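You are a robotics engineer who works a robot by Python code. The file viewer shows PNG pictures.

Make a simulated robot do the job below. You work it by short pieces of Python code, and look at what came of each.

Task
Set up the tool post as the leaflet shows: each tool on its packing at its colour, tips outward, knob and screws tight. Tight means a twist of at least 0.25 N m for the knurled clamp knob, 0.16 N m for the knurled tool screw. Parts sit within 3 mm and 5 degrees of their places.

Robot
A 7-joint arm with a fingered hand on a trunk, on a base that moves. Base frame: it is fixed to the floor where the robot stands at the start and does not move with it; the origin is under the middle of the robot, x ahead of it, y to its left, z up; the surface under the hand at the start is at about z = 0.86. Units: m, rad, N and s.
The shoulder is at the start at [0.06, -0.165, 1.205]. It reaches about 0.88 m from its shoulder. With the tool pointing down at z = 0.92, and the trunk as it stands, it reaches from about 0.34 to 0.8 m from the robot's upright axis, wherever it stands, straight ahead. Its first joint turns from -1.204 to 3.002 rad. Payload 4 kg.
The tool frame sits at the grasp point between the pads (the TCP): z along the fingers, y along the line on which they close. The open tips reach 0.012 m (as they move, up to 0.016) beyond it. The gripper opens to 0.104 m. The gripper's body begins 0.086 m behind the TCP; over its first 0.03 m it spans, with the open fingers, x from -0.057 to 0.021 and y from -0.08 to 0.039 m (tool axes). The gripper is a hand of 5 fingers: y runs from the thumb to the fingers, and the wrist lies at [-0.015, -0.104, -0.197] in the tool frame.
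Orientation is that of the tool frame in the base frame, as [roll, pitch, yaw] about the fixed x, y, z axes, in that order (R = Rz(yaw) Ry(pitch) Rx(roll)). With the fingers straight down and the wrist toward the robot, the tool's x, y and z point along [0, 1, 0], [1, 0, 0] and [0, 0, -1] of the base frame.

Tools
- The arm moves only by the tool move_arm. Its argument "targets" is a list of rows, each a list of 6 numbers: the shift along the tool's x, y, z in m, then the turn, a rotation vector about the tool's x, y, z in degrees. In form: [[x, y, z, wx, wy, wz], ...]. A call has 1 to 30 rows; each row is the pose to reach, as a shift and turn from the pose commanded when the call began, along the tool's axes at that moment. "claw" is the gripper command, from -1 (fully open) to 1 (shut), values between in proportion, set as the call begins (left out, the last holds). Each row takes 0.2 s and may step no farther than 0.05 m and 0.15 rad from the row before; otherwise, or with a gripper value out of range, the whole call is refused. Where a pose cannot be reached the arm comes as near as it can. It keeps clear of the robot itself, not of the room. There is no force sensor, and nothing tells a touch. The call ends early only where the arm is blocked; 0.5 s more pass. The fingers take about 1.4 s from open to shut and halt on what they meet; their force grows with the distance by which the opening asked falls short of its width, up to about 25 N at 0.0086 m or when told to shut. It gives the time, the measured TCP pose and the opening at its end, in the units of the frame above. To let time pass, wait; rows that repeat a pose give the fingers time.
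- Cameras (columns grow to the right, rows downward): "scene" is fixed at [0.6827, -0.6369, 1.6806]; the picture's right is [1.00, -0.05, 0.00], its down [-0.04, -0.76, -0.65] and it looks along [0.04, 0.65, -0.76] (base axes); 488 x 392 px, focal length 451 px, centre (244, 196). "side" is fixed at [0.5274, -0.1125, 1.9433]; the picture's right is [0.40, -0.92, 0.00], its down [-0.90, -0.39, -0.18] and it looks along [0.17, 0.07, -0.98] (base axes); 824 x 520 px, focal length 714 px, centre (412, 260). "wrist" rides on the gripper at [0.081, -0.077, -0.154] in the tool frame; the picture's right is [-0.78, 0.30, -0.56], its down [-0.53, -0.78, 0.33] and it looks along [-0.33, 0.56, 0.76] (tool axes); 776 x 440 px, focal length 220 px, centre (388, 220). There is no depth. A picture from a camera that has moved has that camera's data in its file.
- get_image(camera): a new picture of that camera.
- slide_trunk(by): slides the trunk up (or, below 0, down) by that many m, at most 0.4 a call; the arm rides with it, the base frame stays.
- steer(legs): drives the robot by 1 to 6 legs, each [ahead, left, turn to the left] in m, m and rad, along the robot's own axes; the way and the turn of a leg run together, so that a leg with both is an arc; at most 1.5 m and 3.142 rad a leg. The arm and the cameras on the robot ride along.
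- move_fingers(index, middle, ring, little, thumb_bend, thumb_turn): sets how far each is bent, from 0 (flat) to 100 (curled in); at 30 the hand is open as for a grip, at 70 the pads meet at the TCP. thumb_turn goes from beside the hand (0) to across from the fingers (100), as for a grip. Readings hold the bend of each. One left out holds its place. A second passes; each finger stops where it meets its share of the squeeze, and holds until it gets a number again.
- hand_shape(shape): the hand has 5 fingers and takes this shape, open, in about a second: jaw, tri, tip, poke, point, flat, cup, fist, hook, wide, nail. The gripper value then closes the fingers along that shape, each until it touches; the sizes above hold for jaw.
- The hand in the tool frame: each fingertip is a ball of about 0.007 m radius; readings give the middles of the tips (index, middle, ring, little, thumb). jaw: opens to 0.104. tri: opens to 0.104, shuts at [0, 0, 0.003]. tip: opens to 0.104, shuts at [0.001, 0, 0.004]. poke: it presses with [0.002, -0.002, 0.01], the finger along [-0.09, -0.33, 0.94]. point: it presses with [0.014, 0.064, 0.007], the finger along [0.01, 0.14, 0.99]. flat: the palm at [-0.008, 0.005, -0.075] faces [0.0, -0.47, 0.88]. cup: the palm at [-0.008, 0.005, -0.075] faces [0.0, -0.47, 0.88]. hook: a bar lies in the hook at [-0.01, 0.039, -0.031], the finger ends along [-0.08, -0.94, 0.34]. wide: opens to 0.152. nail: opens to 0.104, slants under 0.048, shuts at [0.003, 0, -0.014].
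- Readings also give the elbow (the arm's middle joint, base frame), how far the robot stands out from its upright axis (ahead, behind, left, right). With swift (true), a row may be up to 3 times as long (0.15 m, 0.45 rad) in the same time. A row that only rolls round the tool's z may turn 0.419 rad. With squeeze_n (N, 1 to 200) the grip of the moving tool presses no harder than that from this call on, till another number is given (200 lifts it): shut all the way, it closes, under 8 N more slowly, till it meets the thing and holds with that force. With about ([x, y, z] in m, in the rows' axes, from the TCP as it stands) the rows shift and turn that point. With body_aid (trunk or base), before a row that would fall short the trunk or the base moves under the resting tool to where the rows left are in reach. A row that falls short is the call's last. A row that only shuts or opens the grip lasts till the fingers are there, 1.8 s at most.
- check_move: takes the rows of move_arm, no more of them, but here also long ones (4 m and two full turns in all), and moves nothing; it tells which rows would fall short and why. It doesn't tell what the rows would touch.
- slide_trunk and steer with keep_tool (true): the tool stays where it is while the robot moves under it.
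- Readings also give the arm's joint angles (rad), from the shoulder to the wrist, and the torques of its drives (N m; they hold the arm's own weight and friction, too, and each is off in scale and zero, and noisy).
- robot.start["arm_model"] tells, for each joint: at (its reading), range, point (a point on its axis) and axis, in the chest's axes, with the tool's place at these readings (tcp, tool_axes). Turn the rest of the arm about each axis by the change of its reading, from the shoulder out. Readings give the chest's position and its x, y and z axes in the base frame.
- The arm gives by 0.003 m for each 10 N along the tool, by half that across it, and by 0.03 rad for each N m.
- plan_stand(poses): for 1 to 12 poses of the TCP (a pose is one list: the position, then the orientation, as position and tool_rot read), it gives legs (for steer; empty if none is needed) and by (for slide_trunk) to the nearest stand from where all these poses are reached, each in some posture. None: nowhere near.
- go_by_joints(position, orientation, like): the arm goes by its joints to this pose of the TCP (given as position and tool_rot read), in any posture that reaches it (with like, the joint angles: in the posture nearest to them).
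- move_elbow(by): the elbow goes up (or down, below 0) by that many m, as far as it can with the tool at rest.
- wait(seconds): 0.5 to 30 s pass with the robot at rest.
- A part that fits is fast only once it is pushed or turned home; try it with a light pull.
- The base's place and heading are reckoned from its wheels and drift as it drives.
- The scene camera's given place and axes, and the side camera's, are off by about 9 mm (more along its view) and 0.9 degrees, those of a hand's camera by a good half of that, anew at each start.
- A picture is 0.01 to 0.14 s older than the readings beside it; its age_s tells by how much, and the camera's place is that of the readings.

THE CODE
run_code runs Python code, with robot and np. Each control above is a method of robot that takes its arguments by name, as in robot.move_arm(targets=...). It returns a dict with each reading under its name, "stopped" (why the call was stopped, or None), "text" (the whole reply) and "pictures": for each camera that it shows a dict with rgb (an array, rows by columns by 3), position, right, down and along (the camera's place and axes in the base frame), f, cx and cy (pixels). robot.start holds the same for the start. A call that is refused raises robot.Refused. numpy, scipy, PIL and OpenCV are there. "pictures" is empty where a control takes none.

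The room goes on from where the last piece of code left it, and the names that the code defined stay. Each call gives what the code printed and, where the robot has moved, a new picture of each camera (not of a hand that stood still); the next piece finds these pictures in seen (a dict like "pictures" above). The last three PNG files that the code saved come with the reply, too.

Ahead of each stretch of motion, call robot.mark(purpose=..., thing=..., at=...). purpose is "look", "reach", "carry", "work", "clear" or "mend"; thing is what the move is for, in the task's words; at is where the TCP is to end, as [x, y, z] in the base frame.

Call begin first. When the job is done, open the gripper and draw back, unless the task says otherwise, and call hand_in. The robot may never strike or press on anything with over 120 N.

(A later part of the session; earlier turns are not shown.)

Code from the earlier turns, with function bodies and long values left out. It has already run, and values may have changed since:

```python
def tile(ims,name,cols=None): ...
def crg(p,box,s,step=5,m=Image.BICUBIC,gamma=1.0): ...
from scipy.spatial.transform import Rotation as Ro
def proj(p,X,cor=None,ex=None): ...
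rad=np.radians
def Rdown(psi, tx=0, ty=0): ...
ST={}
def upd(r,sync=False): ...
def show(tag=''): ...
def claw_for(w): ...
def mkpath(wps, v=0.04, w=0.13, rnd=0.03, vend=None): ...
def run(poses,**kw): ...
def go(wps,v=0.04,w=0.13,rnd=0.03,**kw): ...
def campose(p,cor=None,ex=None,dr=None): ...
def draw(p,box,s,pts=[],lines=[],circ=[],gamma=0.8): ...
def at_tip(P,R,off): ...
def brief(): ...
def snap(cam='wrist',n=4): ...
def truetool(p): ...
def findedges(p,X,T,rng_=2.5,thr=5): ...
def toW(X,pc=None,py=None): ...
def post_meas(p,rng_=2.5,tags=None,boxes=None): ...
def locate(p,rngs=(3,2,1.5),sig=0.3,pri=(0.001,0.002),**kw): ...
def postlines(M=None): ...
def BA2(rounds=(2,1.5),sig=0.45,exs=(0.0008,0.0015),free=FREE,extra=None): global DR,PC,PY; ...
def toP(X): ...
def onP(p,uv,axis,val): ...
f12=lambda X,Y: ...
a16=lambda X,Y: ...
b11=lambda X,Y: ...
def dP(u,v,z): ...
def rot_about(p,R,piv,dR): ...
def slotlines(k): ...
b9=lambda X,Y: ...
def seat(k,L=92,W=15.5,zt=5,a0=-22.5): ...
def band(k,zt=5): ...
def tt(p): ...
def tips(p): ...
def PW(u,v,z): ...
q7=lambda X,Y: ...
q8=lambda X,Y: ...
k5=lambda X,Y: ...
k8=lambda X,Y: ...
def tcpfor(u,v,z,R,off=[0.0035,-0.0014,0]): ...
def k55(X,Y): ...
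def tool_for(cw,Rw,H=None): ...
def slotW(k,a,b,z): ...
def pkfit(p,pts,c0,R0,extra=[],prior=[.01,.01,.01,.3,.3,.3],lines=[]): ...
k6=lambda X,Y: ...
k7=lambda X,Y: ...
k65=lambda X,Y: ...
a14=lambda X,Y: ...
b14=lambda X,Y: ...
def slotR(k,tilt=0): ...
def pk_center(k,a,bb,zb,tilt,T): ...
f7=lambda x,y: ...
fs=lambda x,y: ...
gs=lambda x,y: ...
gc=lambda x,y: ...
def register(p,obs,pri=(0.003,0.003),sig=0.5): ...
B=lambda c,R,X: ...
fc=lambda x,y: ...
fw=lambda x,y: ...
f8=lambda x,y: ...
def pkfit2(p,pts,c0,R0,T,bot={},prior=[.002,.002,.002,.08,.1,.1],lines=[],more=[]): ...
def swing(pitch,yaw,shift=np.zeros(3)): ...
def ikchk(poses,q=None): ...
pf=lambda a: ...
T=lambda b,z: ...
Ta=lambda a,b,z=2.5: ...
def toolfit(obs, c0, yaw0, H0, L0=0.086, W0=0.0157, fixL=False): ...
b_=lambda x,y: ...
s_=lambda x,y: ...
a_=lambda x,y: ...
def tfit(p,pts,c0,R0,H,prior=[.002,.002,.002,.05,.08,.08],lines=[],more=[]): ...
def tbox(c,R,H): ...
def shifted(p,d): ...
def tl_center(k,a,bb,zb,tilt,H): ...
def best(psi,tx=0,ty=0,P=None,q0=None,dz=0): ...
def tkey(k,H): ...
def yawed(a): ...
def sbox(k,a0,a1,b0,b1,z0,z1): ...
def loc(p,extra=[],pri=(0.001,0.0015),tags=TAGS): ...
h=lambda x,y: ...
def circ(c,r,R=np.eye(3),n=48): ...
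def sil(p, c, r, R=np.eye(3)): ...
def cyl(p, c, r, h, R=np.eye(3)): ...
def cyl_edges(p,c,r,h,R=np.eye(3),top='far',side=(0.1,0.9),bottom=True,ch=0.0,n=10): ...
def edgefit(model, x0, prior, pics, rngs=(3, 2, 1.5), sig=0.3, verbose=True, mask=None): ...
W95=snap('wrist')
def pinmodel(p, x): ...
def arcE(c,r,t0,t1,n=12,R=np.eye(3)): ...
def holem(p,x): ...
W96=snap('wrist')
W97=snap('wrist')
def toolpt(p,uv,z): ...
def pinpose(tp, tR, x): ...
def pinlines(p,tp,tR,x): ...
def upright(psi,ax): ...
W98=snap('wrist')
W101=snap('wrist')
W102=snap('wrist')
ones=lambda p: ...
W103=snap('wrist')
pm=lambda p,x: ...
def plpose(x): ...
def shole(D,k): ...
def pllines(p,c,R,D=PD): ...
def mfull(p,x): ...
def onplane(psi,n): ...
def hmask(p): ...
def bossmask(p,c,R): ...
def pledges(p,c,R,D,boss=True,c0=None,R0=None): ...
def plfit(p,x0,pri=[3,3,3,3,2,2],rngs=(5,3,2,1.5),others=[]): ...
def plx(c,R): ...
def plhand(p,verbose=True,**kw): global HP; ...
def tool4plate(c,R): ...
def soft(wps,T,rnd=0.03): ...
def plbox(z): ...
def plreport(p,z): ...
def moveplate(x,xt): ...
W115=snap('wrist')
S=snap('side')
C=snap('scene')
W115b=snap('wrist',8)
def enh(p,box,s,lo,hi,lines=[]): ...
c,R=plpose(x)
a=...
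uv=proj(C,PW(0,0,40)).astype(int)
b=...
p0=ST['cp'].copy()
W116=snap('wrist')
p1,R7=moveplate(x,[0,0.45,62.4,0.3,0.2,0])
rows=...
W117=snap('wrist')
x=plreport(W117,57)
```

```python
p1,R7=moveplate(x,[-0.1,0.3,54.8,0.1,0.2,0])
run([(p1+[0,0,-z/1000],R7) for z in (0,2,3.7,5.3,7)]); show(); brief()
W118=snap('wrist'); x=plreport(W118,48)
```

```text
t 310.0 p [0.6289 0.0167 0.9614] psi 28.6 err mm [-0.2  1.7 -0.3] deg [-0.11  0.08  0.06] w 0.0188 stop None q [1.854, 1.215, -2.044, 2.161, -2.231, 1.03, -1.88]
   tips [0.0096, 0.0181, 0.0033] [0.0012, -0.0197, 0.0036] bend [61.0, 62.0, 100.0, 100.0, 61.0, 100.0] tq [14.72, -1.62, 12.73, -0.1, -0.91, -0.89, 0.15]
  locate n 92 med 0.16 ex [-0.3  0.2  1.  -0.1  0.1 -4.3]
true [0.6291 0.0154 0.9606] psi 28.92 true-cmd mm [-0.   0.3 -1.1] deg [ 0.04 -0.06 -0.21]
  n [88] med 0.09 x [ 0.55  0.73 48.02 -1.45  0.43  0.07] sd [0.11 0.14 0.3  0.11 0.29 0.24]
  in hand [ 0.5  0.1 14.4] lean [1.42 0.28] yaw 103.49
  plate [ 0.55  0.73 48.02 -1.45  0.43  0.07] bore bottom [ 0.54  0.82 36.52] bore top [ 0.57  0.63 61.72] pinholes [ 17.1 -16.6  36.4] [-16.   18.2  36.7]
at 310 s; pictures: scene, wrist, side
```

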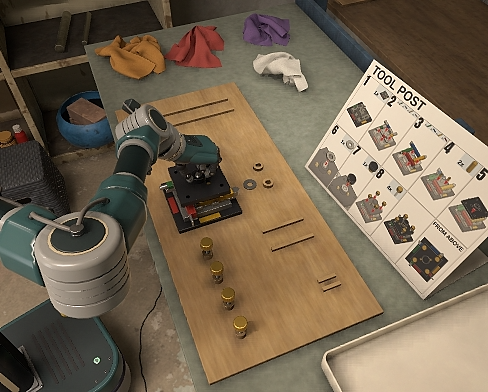

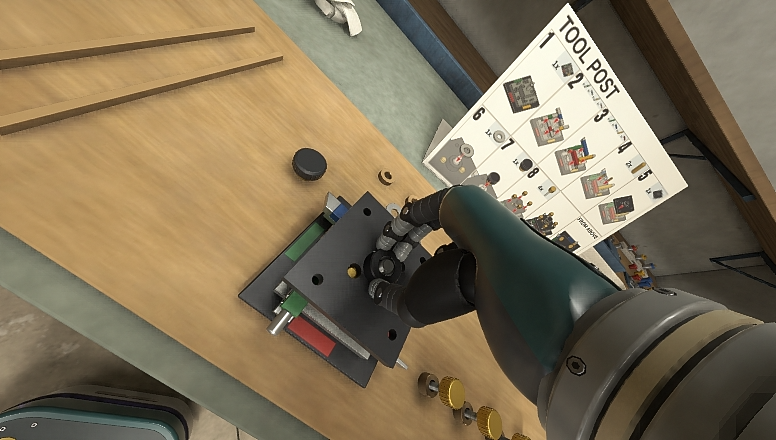

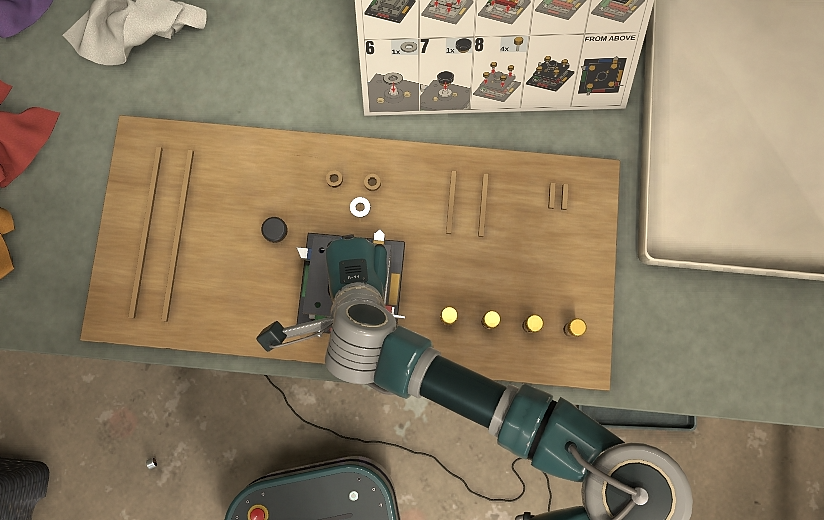

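```python
p1,R7=moveplate(x,[0.3,0.5,46,-0.3,0.2,0])
run([(p1+[0,0,-z/1000],R7) for z in (0,3,6,8.5,10.5,12.3,13.8)]); show(); brief()
W119=snap('wrist'); x=plreport(W119,36)
crg(W119,(330,235,420,305),12,gamma=0.5).save('a.png')
```

```text
t 311.6 p [0.629  0.0161 0.9474] psi 29.7 err mm [0.1 1.3 1.5] deg [-0.2   0.1   0.17] w 0.019 stop None q [1.82, 1.213, -2.053, 2.157, -2.272, 1.002, -1.873]
   tips [0.0096, 0.0181, 0.0033] [0.0012, -0.0197, 0.0036] bend [61.0, 62.0, 100.0, 100.0, 61.0, 100.0] tq [10.79, -2.27, 9.72, 0.68, -0.42, -0.9, 0.14]
  locate n 114 med 0.14 ex [-0.2  0.4 -0.5 -0.4  0.1 -7.6]
true [0.6283 0.0153 0.9477] psi 29.97 true-cmd mm [-0.6  0.5  1.9] deg [-0.14 -0.21 -0.12]
  n [81] med 0.10 x [-0.27  0.73 35.61 -0.32 -0.25  0.08] sd [0.11 0.14 0.29 0.12 0.3  0.24]
  in hand [ 0.4 -0.  14. ] lean [1.69 0.64] yaw 103.43
  plate [-0.27  0.73 35.61 -0.32 -0.25  0.08] bore bottom [-0.29  0.68 24.11] bore top [-0.25  0.78 49.31] pinholes [ 16.6 -16.4  24.2] [-17.2  17.8  24.1]
at 312 s; pictures: scene, wrist, side, a.png
```

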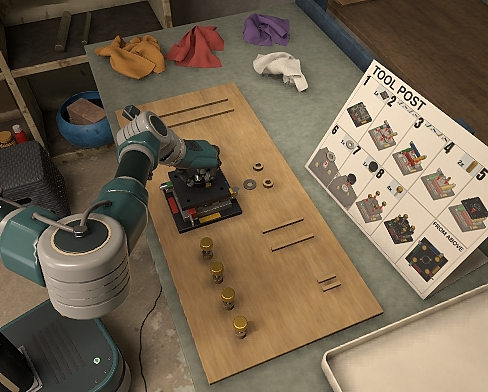

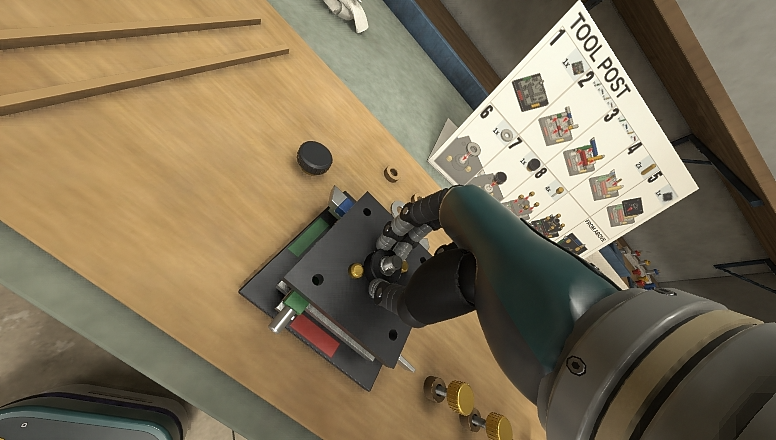

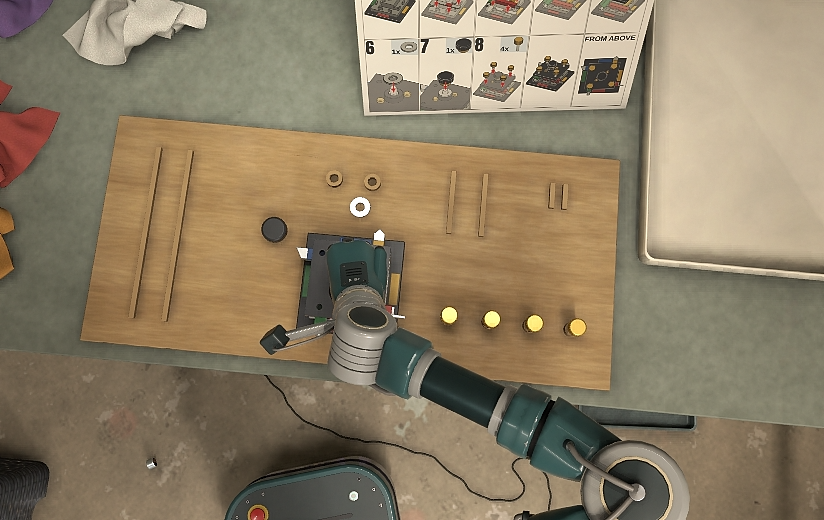

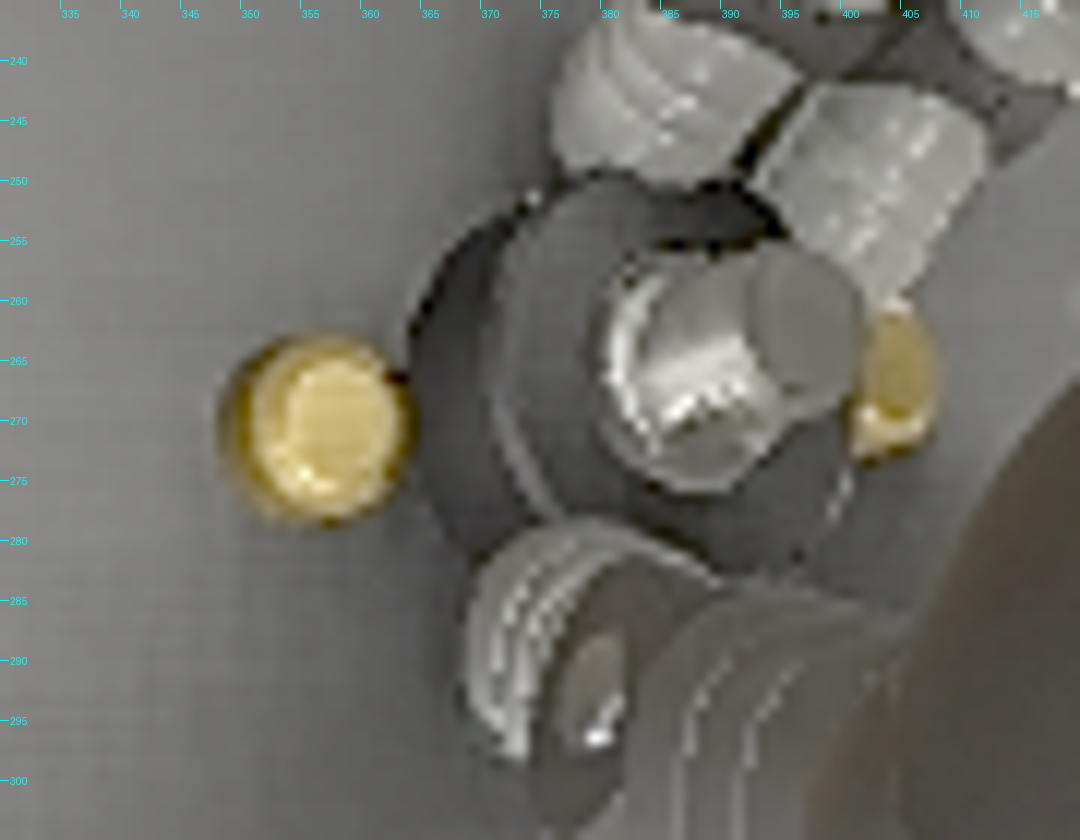

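```python
p0=ST['cp'].copy(); R7=ST['cR'].copy()
robot.mark(purpose='clear',thing='top plate',at=list(map(float,p0+[0,0,0.04])))
run([(p0,R7)],claw=claw_for(0.046))
go([(p0+[0,0,0.04],R7)],v=0.02); show()
W120=snap('wrist'); S=snap('side'); C=snap('scene'); x=plreport(W120,36) if False else None
tp,tR=loc(W120,plbox(36)); xpl=plfit(W120,[0,0,35.6,0,0,0])
def wmodel(p,x):
    c=PW(x[0],x[1],x[2]); t=campose(p)[0]-c; a0=np.arctan2(t[1],t[0])
    A=[arcE(c,x[3]/1000,a0+1.7,a0+2*np.pi-1.7,14),arcE(c-[0,0,x[5]/1000],x[3]/1000,a0-1.2,a0+1.2,10),arcE(c,x[4]/1000,a0-1.3,a0+1.3,8),arcE(c-[0,0,x[5]/1000],x[4]/1000,a0+2.2,a0+2*np.pi-2.2,5)]
    return np.concatenate([a[0] for a in A]),np.concatenate([a[1] for a in A])
xw=edgefit(wmodel,[123.8,0.2,-22.4,15.5,6.6,2.6],[2,2,1,1,1,1],[W95,W96,W97,W98,W101,W102,W103,S],mask=ones)
L=lambda p:cyl(p,PW(*xw[:3]),xw[3]/1000,xw[5]/1000)+[circ(PW(*xw[:3]),xw[4]/1000)]
ims=[]
for p in (W96,W98,W102):
    uv=proj(p,PW(*xw[:3])).astype(int); ims.append(draw(p,(uv[0]-33,uv[1]-33,uv[0]+33,uv[1]+33),10,lines=L(p)))
tile(ims,'a.png')
```

```text
t 314.8 p [0.6275 0.0159 0.9862] psi 29.7 err mm [-1.4  1.1  0.3] deg [-0.2   0.1   0.17] w 0.0455 stop None q [1.927, 1.225, -2.042, 2.171, -2.152, 1.054, -1.939]
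  locate n 76 med 0.12 ex [-1.  -1.3  1.2  0.2 -0.2 -5.4]
true [0.6276 0.0152 0.9853] psi 29.91 true-cmd mm [-1.3  0.3 -0.5] deg [-0.14 -0.04 -0.07]
  n [90] med 0.11 x [ 0.25  0.6  35.55 -0.35 -0.22  0.07] sd [0.14 0.16 0.41 0.13 0.35 0.3 ]
  n [37, 37, 37, 37, 37, 37, 37, 37] med 0.19 x [123.84   0.2  -22.78  15.57   7.22   0.78] sd [0.05 0.04 0.28 0.06 0.07 0.57]
at 315 s; pictures: scene, wrist, side, a.png
```

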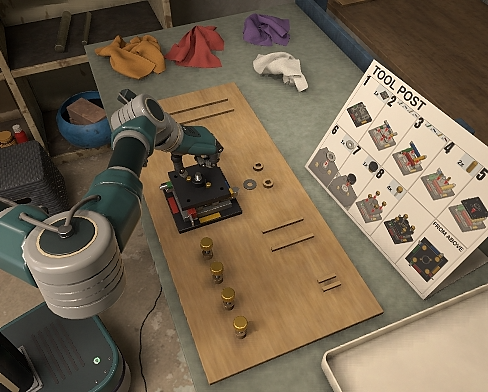

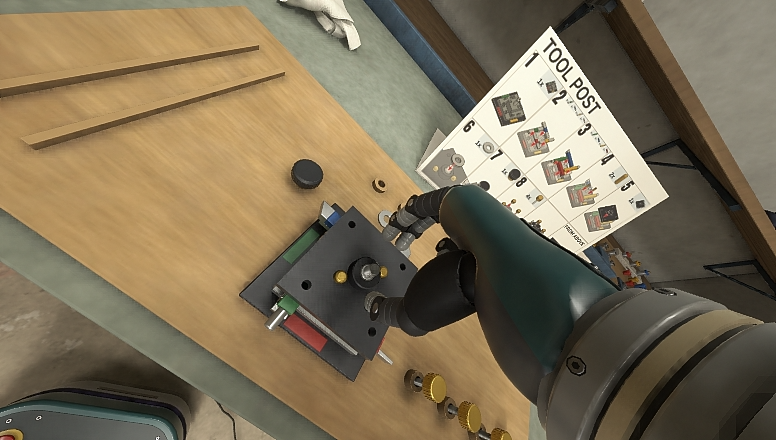

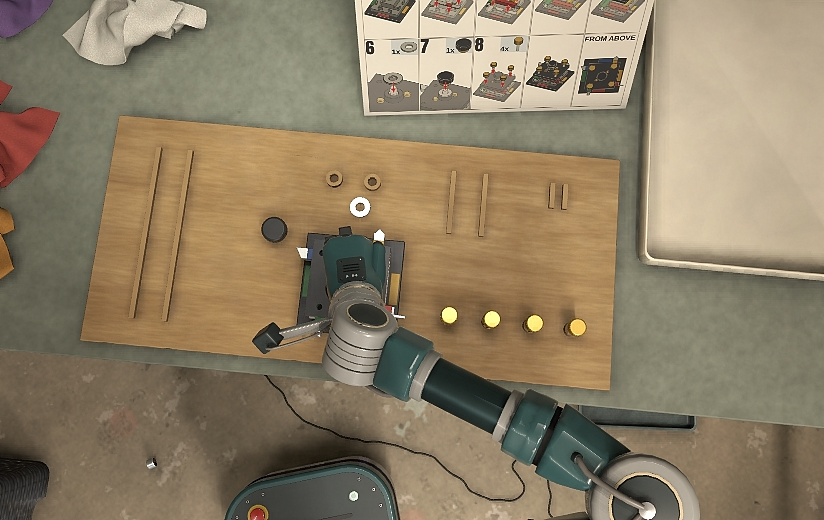

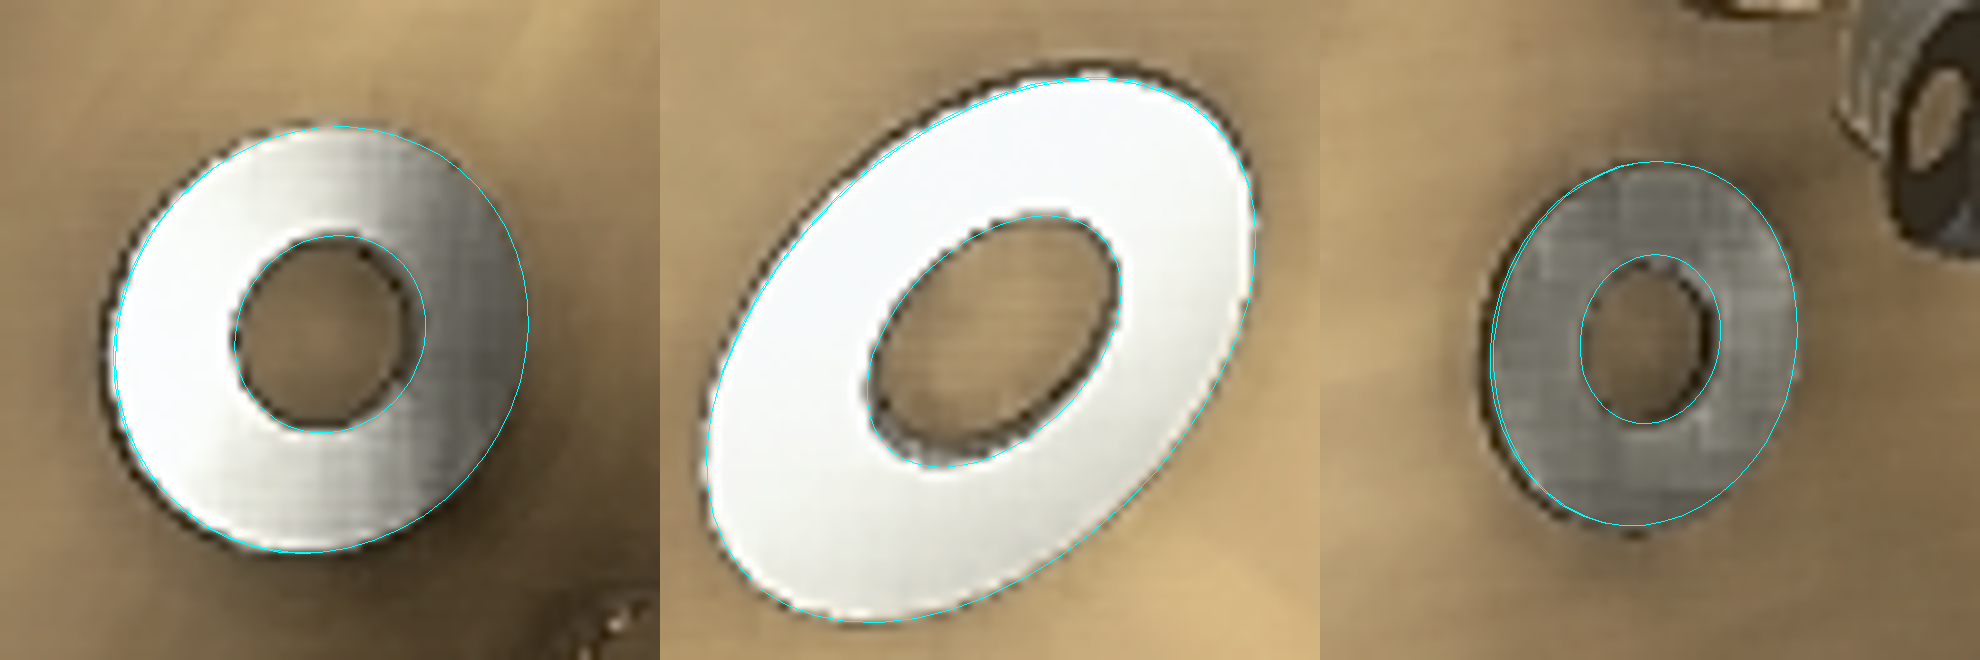

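```python
R8=Rdown(-31); mid=np.array([0.002,0.0,-0.014]); 
g=at_tip(PW(123.8,0.2,-25+8.3),R8,mid)-np.array([-0.0008,-0.0004,0.0005]); hov=g+[0,0,0.022]; print(g)
wps=[(PW(70,5,88),Rdown(-5)),(hov+dP(0,0,45),R8),(hov,R8)]
path=mkpath(wps,v=0.035,w=0.14,rnd=0.02); print(len(path)); ikchk(path); print(np.round([toP(p) for p,_ in path]))
robot.mark(purpose='reach',thing='washer',at=list(map(float,g)))
upd(robot.hand_shape(shape='nail'))
run(path,claw=claw_for(0.040)); show(); print(ST['r']['fingertips'])
W121=snap('wrist'); S=snap('side'); C=snap('scene'); tp,tR=loc(W121,plbox(36))
x=edgefit(wmodel,[123.8,0.2,-22.6,15.6,7.1,2.4],[2,2,0.5,0.1,0.1,0.1],[W121],mask=hmask)
print(toP(tips(W121)[[0,4]]))
a=draw(W121,(325,205,445,325),8,lines=L(W121),circ=[(t,0.007) for t in tips(W121)[[0,4]]]); uv=proj(C,tp).astype(int); b=draw(C,(uv[0]-35,uv[1]-35,uv[0]+35,uv[1]+35),13); tile([a,b],'a.png')
```

```text
[0.7467 0.0502 0.8669]
10
ik [(True, np.float64(0.39)), (True, np.float64(0.44)), (True, np.float64(0.5)), (True, np.float64(0.57)), (True, np.float64(0.57)), (True, np.float64(0.55)), (True, np.float64(0.53)), (True, np.float64(0.51)), (True, np.float64(0.53)), (True, np.float64(0.55))] (True, np.float64(0.55)) [ 1.58  0.7  -1.94  1.46 -2.13  1.46 -1.12]
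[[ 10.   0.  88.]
 [ 25.   1.  88.]
 [ 41.   3.  88.]
 [ 56.   4.  88.]
 [ 72.   4.  85.]
 [ 88.   3.  70.]
 [104.   1.  55.]
 [119.  -1.  38.]
 [123.  -1.   6.]
 [123.  -1.  -9.]]
 t 318.5 p [0.7462 0.0498 0.8879] psi -31.1 err mm [-0.5 -0.4 -1. ] deg [ 0.15 -0.06  0.1 ] w 0.041 stop None q [1.621, 0.688, -2.005, 1.48, -2.105, 1.436, -1.082]
[[0.0013, 0.0277, -0.0133], [-0.009, -0.0044, -0.0469], [-0.0248, -0.0082, -0.0547], [-0.0361, -0.008, -0.0622], [0.0023, -0.0278, -0.0144]]
  locate n 10 med 0.44 ex [-0.3 -1.1  0.3  0.2 -0.2 -0. ]
true [0.7472 0.0497 0.8879] psi -31.08 true-cmd mm [ 0.5 -0.5 -1.1] deg [ 0.1  -0.1   0.08]
  n [30] med 0.19 x [125.62  -0.28 -22.56  16.05   7.07   2.41] sd [0.18 0.35 0.5  0.14 0.11 0.1 ]
[[143.0924 -21.3461   2.9972]
 [106.6673  20.5376   4.1911]]
at 319 s; pictures: scene, wrist, side, a.png
```

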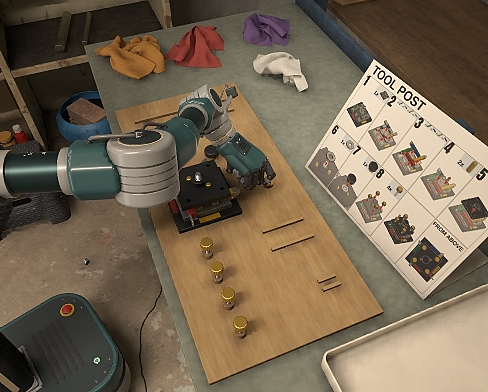

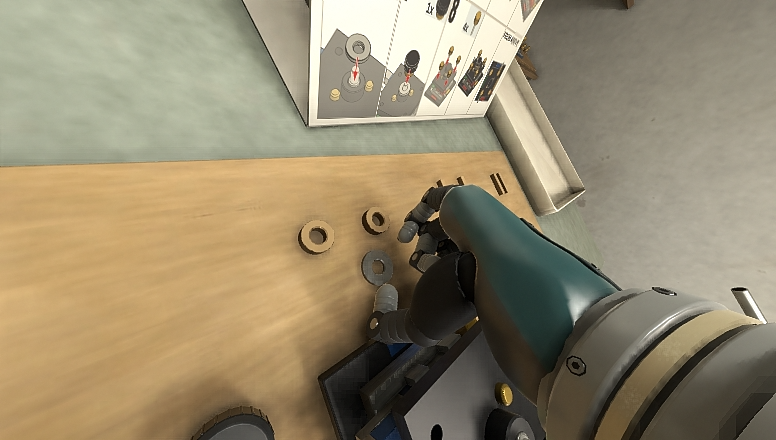

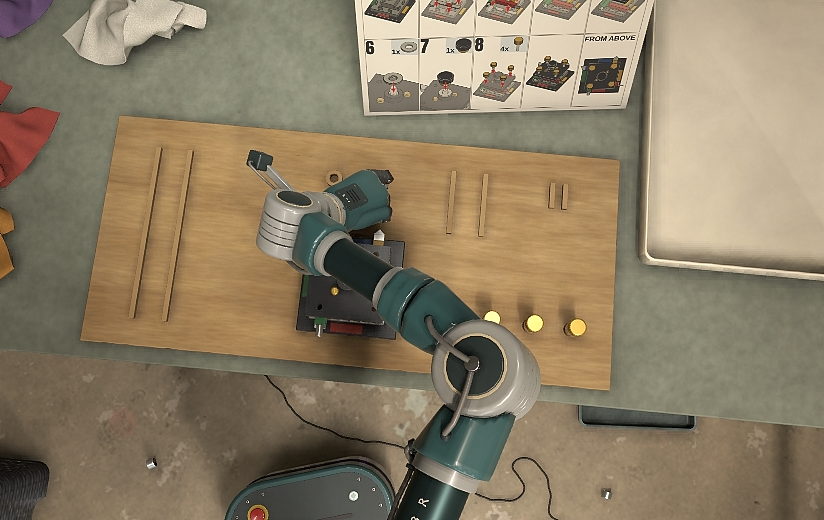

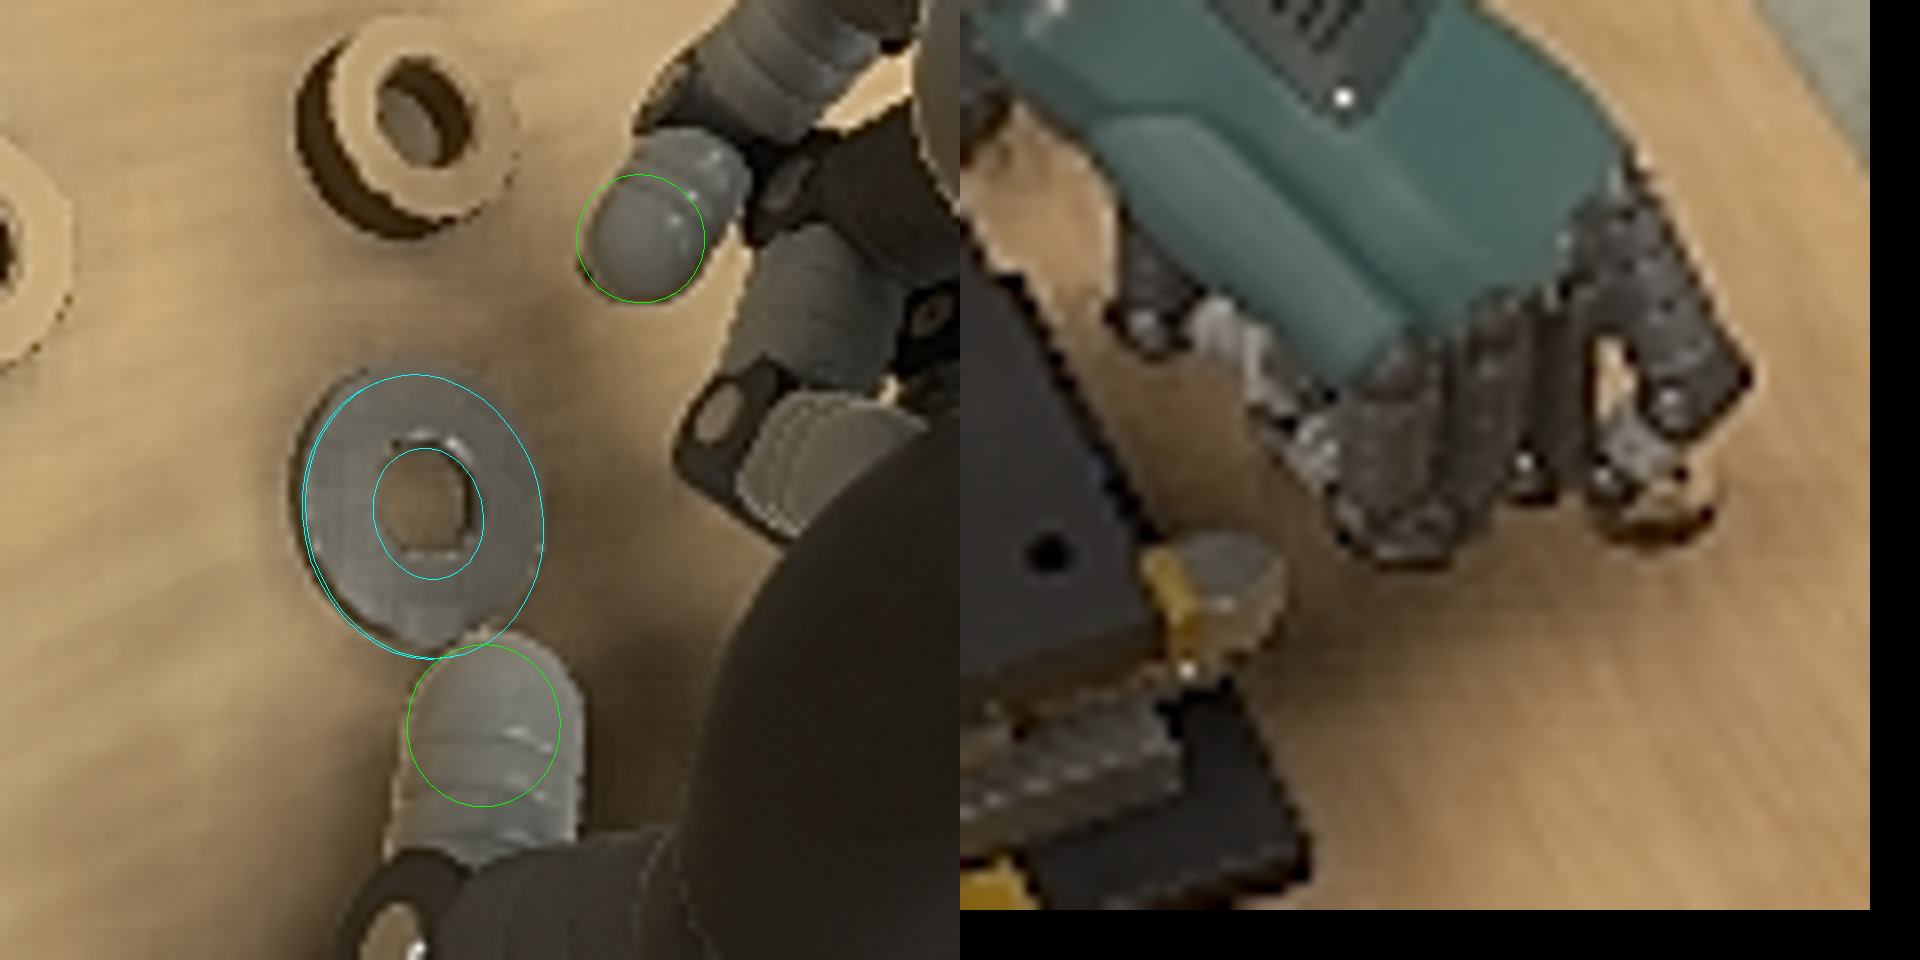

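```python
w=PW(*x[:3]); rel=tR.T@(w-tp); print(rel*1000)
g=ST['cp']+R8@np.array([rel[0]-0.0021,rel[1]-0.0,0]); g[2]=0.8662; print(g)
brief()
run([(g+[0,0,z/1000],R8) for z in (14,7,2.5,0)],claw=claw_for(0.039)); show(); brief(); print(ST['r']['fingertips'])
W122=snap('wrist'); tp,tR=truetool(W122)
x=edgefit(wmodel,[*x[:2],-22.6,15.8,7.1,2.4],[2,2,1.5,0.05,0.1,0.1],[W122],mask=hmask); w=PW(*x[:3]); print(tR.T@(w-tp)*1000)
draw(W122,(335,205,445,325),8,lines=cyl(W122,w,0.0158,0.0024)+[circ(w,0.0071)],circ=[(t,0.007) for t in tips(W122)[[0,4]]],gamma=0.6).save('a.png')
```

```text
[ 2.4818  0.3979 12.3035]
[0.7472 0.0504 0.8662]
   tips [0.0013, 0.0277, -0.0133] [0.0023, -0.0278, -0.0144] bend [65.0, 93.0, 95.0, 96.0, 43.0, 100.0] tq [16.25, 1.03, 7.84, -0.54, -0.27, 0.23, -0.01]
 t 319.7 p [0.7484 0.0505 0.8668] psi -31.1 err mm [1.2 0.1 0.6] deg [ 0.15 -0.06  0.1 ] w 0.041 stop None q [1.581, 0.674, -2.012, 1.449, -2.126, 1.403, -1.066]
   tips [0.0013, 0.0277, -0.0133] [0.0023, -0.0278, -0.0144] bend [65.0, 93.0, 95.0, 96.0, 43.0, 100.0] tq [15.76, 1.17, 6.94, -0.77, -0.29, 0.1, 0.02]
[[0.0013, 0.0277, -0.0133], [-0.009, -0.0044, -0.0469], [-0.0248, -0.0082, -0.0547], [-0.0361, -0.008, -0.0622], [0.0023, -0.0278, -0.0144]]
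  n [34] med 0.31 x [124.41   1.28 -21.16  15.82   7.06   2.44] sd [0.2  1.14 1.38 0.06 0.12 0.12]
[  2.392   -1.0611 -10.581 ]
at 320 s; pictures: scene, wrist, side, a.png
```

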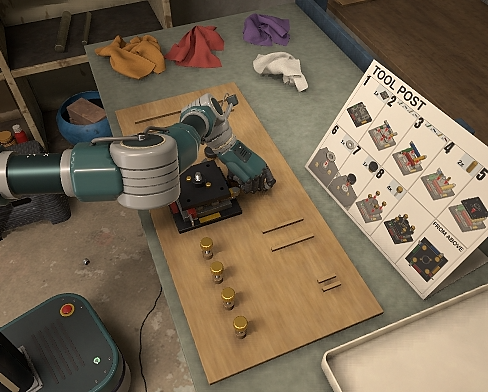

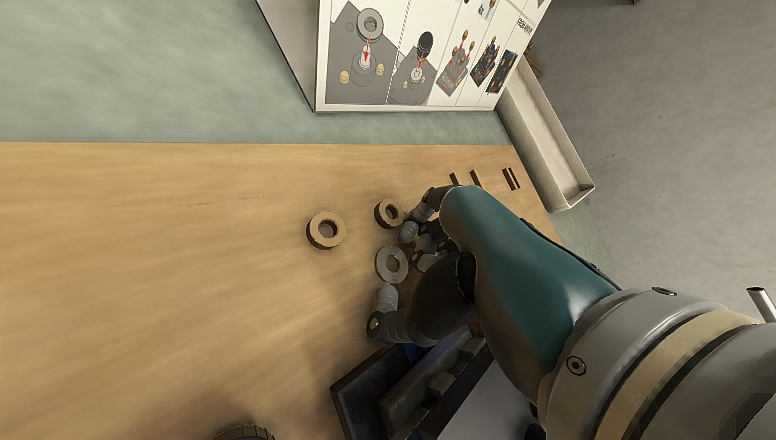

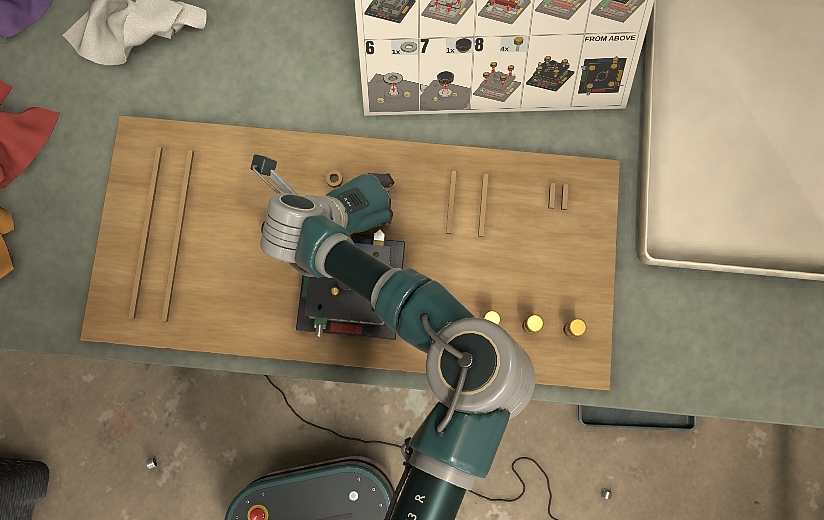

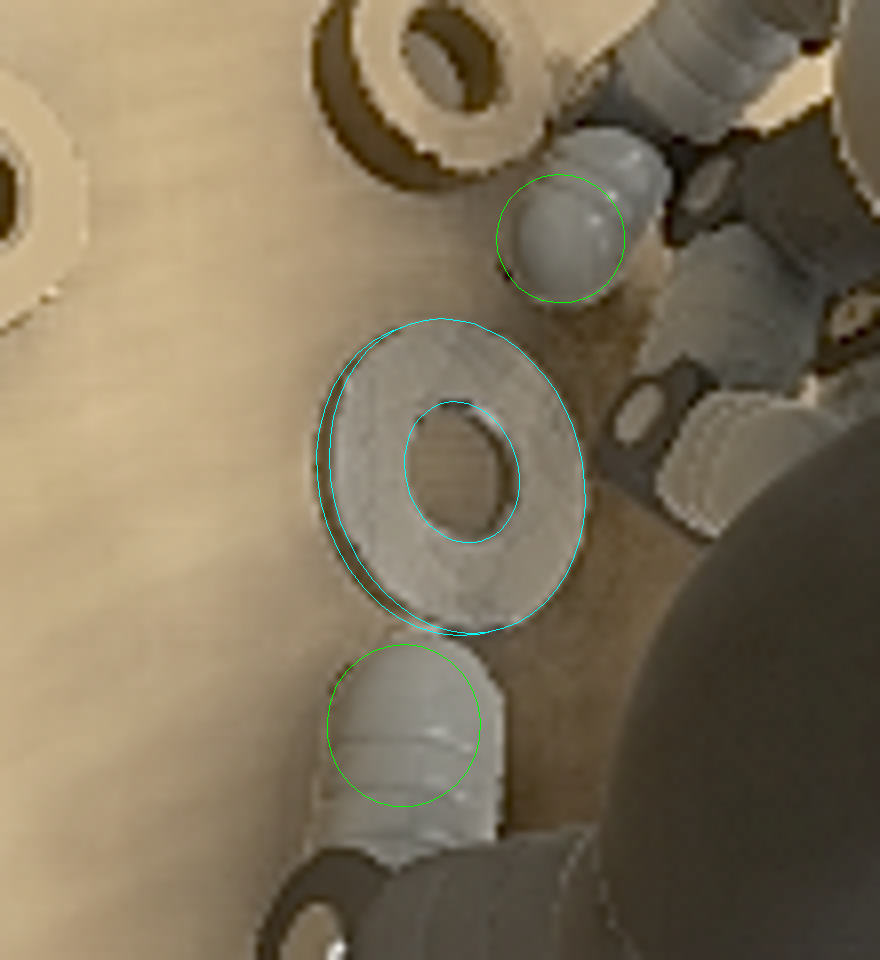

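```python
g=ST['cp']+[0,0,-0.0005]
run([(g,R8)]*5,claw=1,squeeze_n=6); show(); brief()
W123=snap('wrist')
robot.mark(purpose='carry',thing='washer',at=list(map(float,PW(0,0,43))))
run([(g+[0,0,z/1000],R8) for z in (4,11,18)]); show(); brief()
W124=snap('wrist'); C=snap('scene')
tile([crg(W123,(350,215,440,315),9,step=10,gamma=0.6),crg(W124,(350,215,440,315),9,step=10,gamma=0.6)],'a.png')
```

```text
t 322.0 p [0.7469 0.0509 0.8659] psi -31.0 err mm [-0.3  0.5  0.2] deg [ 0.21 -0.   -0.01] w 0.0252 stop None q [1.581, 0.674, -2.012, 1.45, -2.126, 1.403, -1.066]
   tips [0.0029, 0.0192, -0.0134] [0.0032, -0.0217, -0.0152] bend [71.0, 100.0, 100.0, 100.0, 50.0, 100.0] tq [14.68, 0.93, 6.72, -0.71, -0.19, 0.2, 0.01]
 t 324.6 p [0.7464 0.0504 0.8837] psi -31.0 err mm [-0.8  0.   0. ] deg [ 0.21 -0.   -0.01] w 0.025 stop None q [1.611, 0.686, -2.004, 1.471, -2.112, 1.431, -1.082]
   tips [0.0015, 0.0194, -0.0127] [0.0025, -0.0225, -0.0153] bend [71.0, 100.0, 100.0, 100.0, 50.0, 100.0] tq [16.14, 1.52, 7.37, -0.7, -0.27, 0.28, 0.12]
at 325 s; pictures: scene, wrist, side, a.png
```

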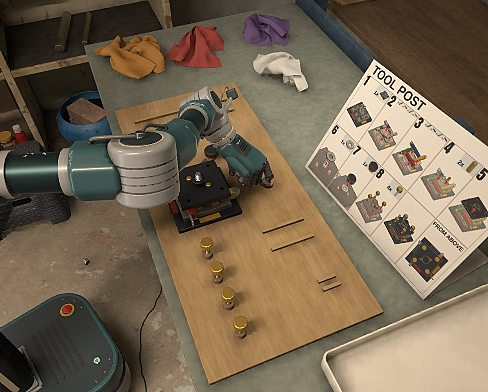

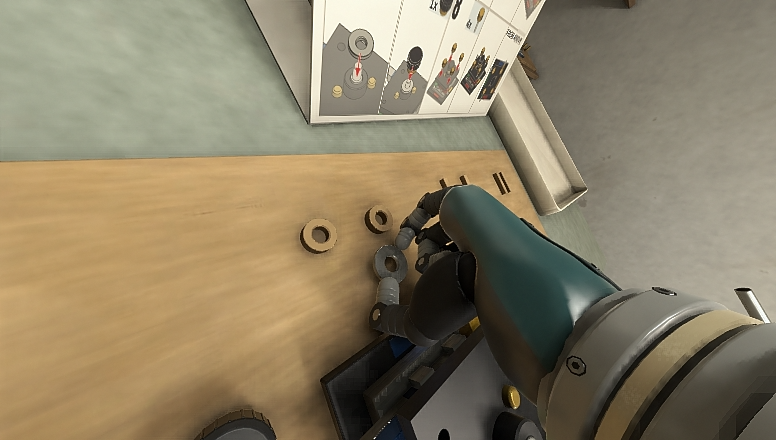

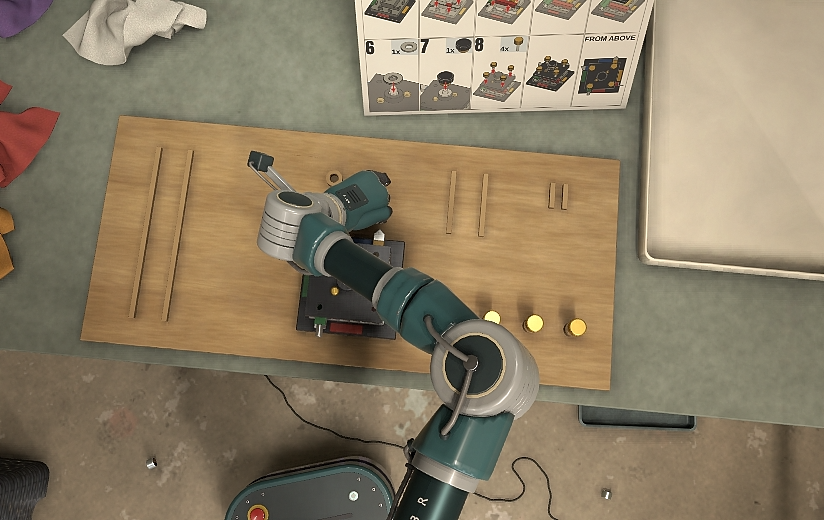

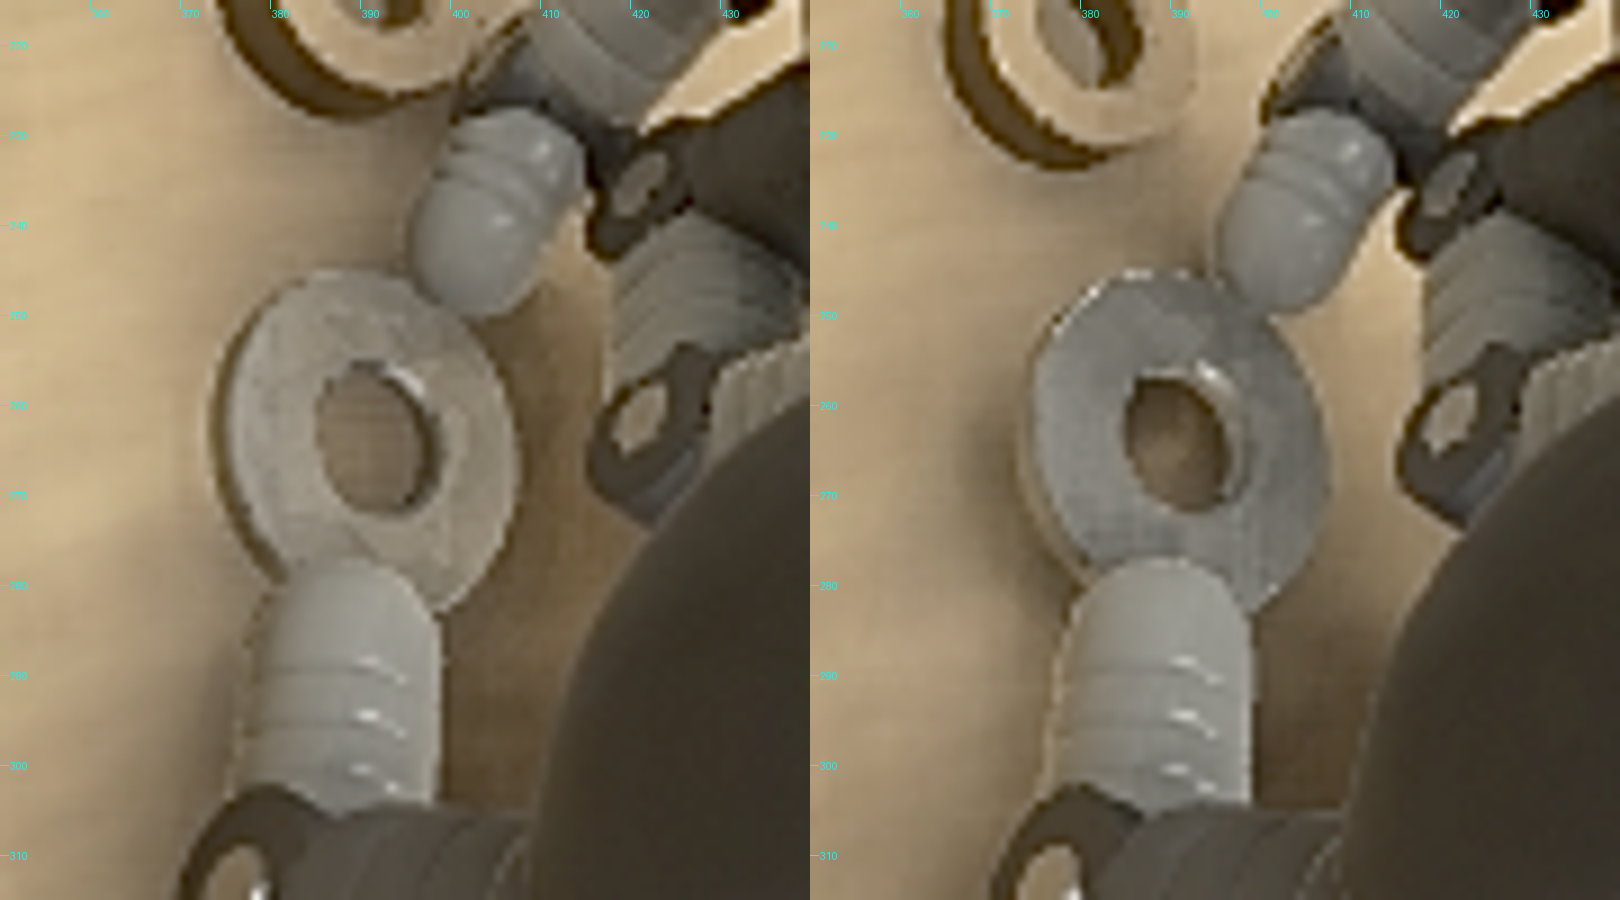

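```python
def wmodelT(p,x):
    tp,tR=truetool(p); Rw=tR@Ro.from_rotvec(rad([x[3],x[4],0])).as_matrix()@np.diag([1,-1,-1.]); c=tp+tR@x[:3]/1000; t=Rw.T@(campose(p)[0]-c); a0=np.arctan2(t[1],t[0]); z=Rw[:,2]*0.0025
    A=[arcE(c,0.0158,a0+1.7,a0+2*np.pi-1.7,14,Rw),arcE(c-z,0.0158,a0-1.2,a0+1.2,10,Rw),arcE(c,0.0071,a0-1.3,a0+1.3,8,Rw),arcE(c-z,0.0071,a0+2.2,a0+2*np.pi-2.2,5,Rw)]
    return np.concatenate([a[0] for a in A]),np.concatenate([a[1] for a in A])
xh=edgefit(wmodelT,[1.8,-0.3,-9.7,0,0],[1.5,1.5,0.3,3,5],[W124],mask=hmask)
R9=Rdown(10); hov=at_tip(PW(0,0,74),R9,xh[:3]/1000)-np.array([-0.0008,0.0002,0.0])
wps=[(PW(116,0,60),Rdown(-22)),(PW(70,0,78),Rdown(-8)),(hov+[0,0,0.006],R9),(hov,R9)]
path=soft(wps,14,rnd=0.015); ikchk(path); print(np.round([toP(p) for p,_ in path]))
run(path); show(); brief()
W125=snap('wrist'); C=snap('scene'); S=snap('side'); tp,tR=loc(W125,plbox(36))
xh=edgefit(wmodelT,xh,[1.5,1.5,0.3,3,5],[W125],mask=hmask); print(toP(tp+tR@xh[:3]/1000))
xpl=plfit(W125,[0,0,35.6,0,0,0])
draw(W125,(340,215,440,315),10,lines=cyl(W125,tp+tR@xh[:3]/1000,0.0158,0.0025)+[circ(PW(0,0,64.5),0.005),circ(PW(0,0,49.3),0.0158),circ(PW(0,0,49.3),0.008)],gamma=0.6).save('a.png')
```

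```text
n [26] med 0.46 x [ 2.55 -0.75 -9.65  1.02 -1.11] sd [0.26 0.28 0.31 1.9  1.55]
ik [(True, np.float64(0.56)), (True, np.float64(0.55)), (True, np.float64(0.55)), (True, np.float64(0.55)), (True, np.float64(0.54)), (True, np.float64(0.54)), (True, np.float64(0.56)), (True, np.float64(0.57)), (True, np.float64(0.53)), (True, np.float64(0.46)), (True, np.float64(0.4)), (True, np.float64(0.37)), (True, np.float64(0.36)), (True, np.float64(0.36))] (True, np.float64(0.36)) [ 1.69  1.13 -1.86  2.15 -2.29  1.34 -1.57]
[[123.  -1. -12.]
 [123.  -1.  -7.]
 [122.  -1.   3.]
 [120.  -1.  19.]
 [118.  -0.  40.]
 [110.  -0.  62.]
 [ 88.  -0.  71.]
 [ 67.  -0.  77.]
 [ 44.  -1.  75.]
 [ 26.  -2.  73.]
 [ 12.  -3.  71.]
 [  4.  -3.  69.]
 [  1.  -3.  67.]
 [  1.  -3.  64.]]
 t 328.3 p [0.6311 0.0141 0.9633] psi 9.9 err mm [0.6 1.2 0.8] deg [0.15 0.11 0.08] w 0.025 stop None q [1.85, 1.096, -2.037, 2.161, -2.257, 1.299, -1.515]
   tips [0.0015, 0.0194, -0.0127] [0.0025, -0.0225, -0.0153] bend [71.0, 100.0, 100.0, 100.0, 50.0, 100.0] tq [10.76, -1.53, 7.45, -0.27, -0.24, -0.04, 0.01]
  locate n 69 med 0.16 ex [ 0.2  0.3  0.3  0.2  0.1 -5.3]
true [0.6304 0.0119 0.9623] psi 10.05 true-cmd mm [-0.1 -1.  -0.2] deg [ 0.16 -0.15 -0.05]
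  n [25] med 0.31 x [ 2.57 -0.59 -9.62 -0.05 -0.34] sd [0.23 0.26 0.3  2.04 1.36]
[ 0.5486 -1.2958 73.787 ]
  n [88] med 0.20 x [-0.53 -0.5  36.19 -0.46  0.43  0.78] sd [0.21 0.15 0.46 0.16 0.4  0.46]
at 328 s; pictures: scene, wrist, side, a.png
```

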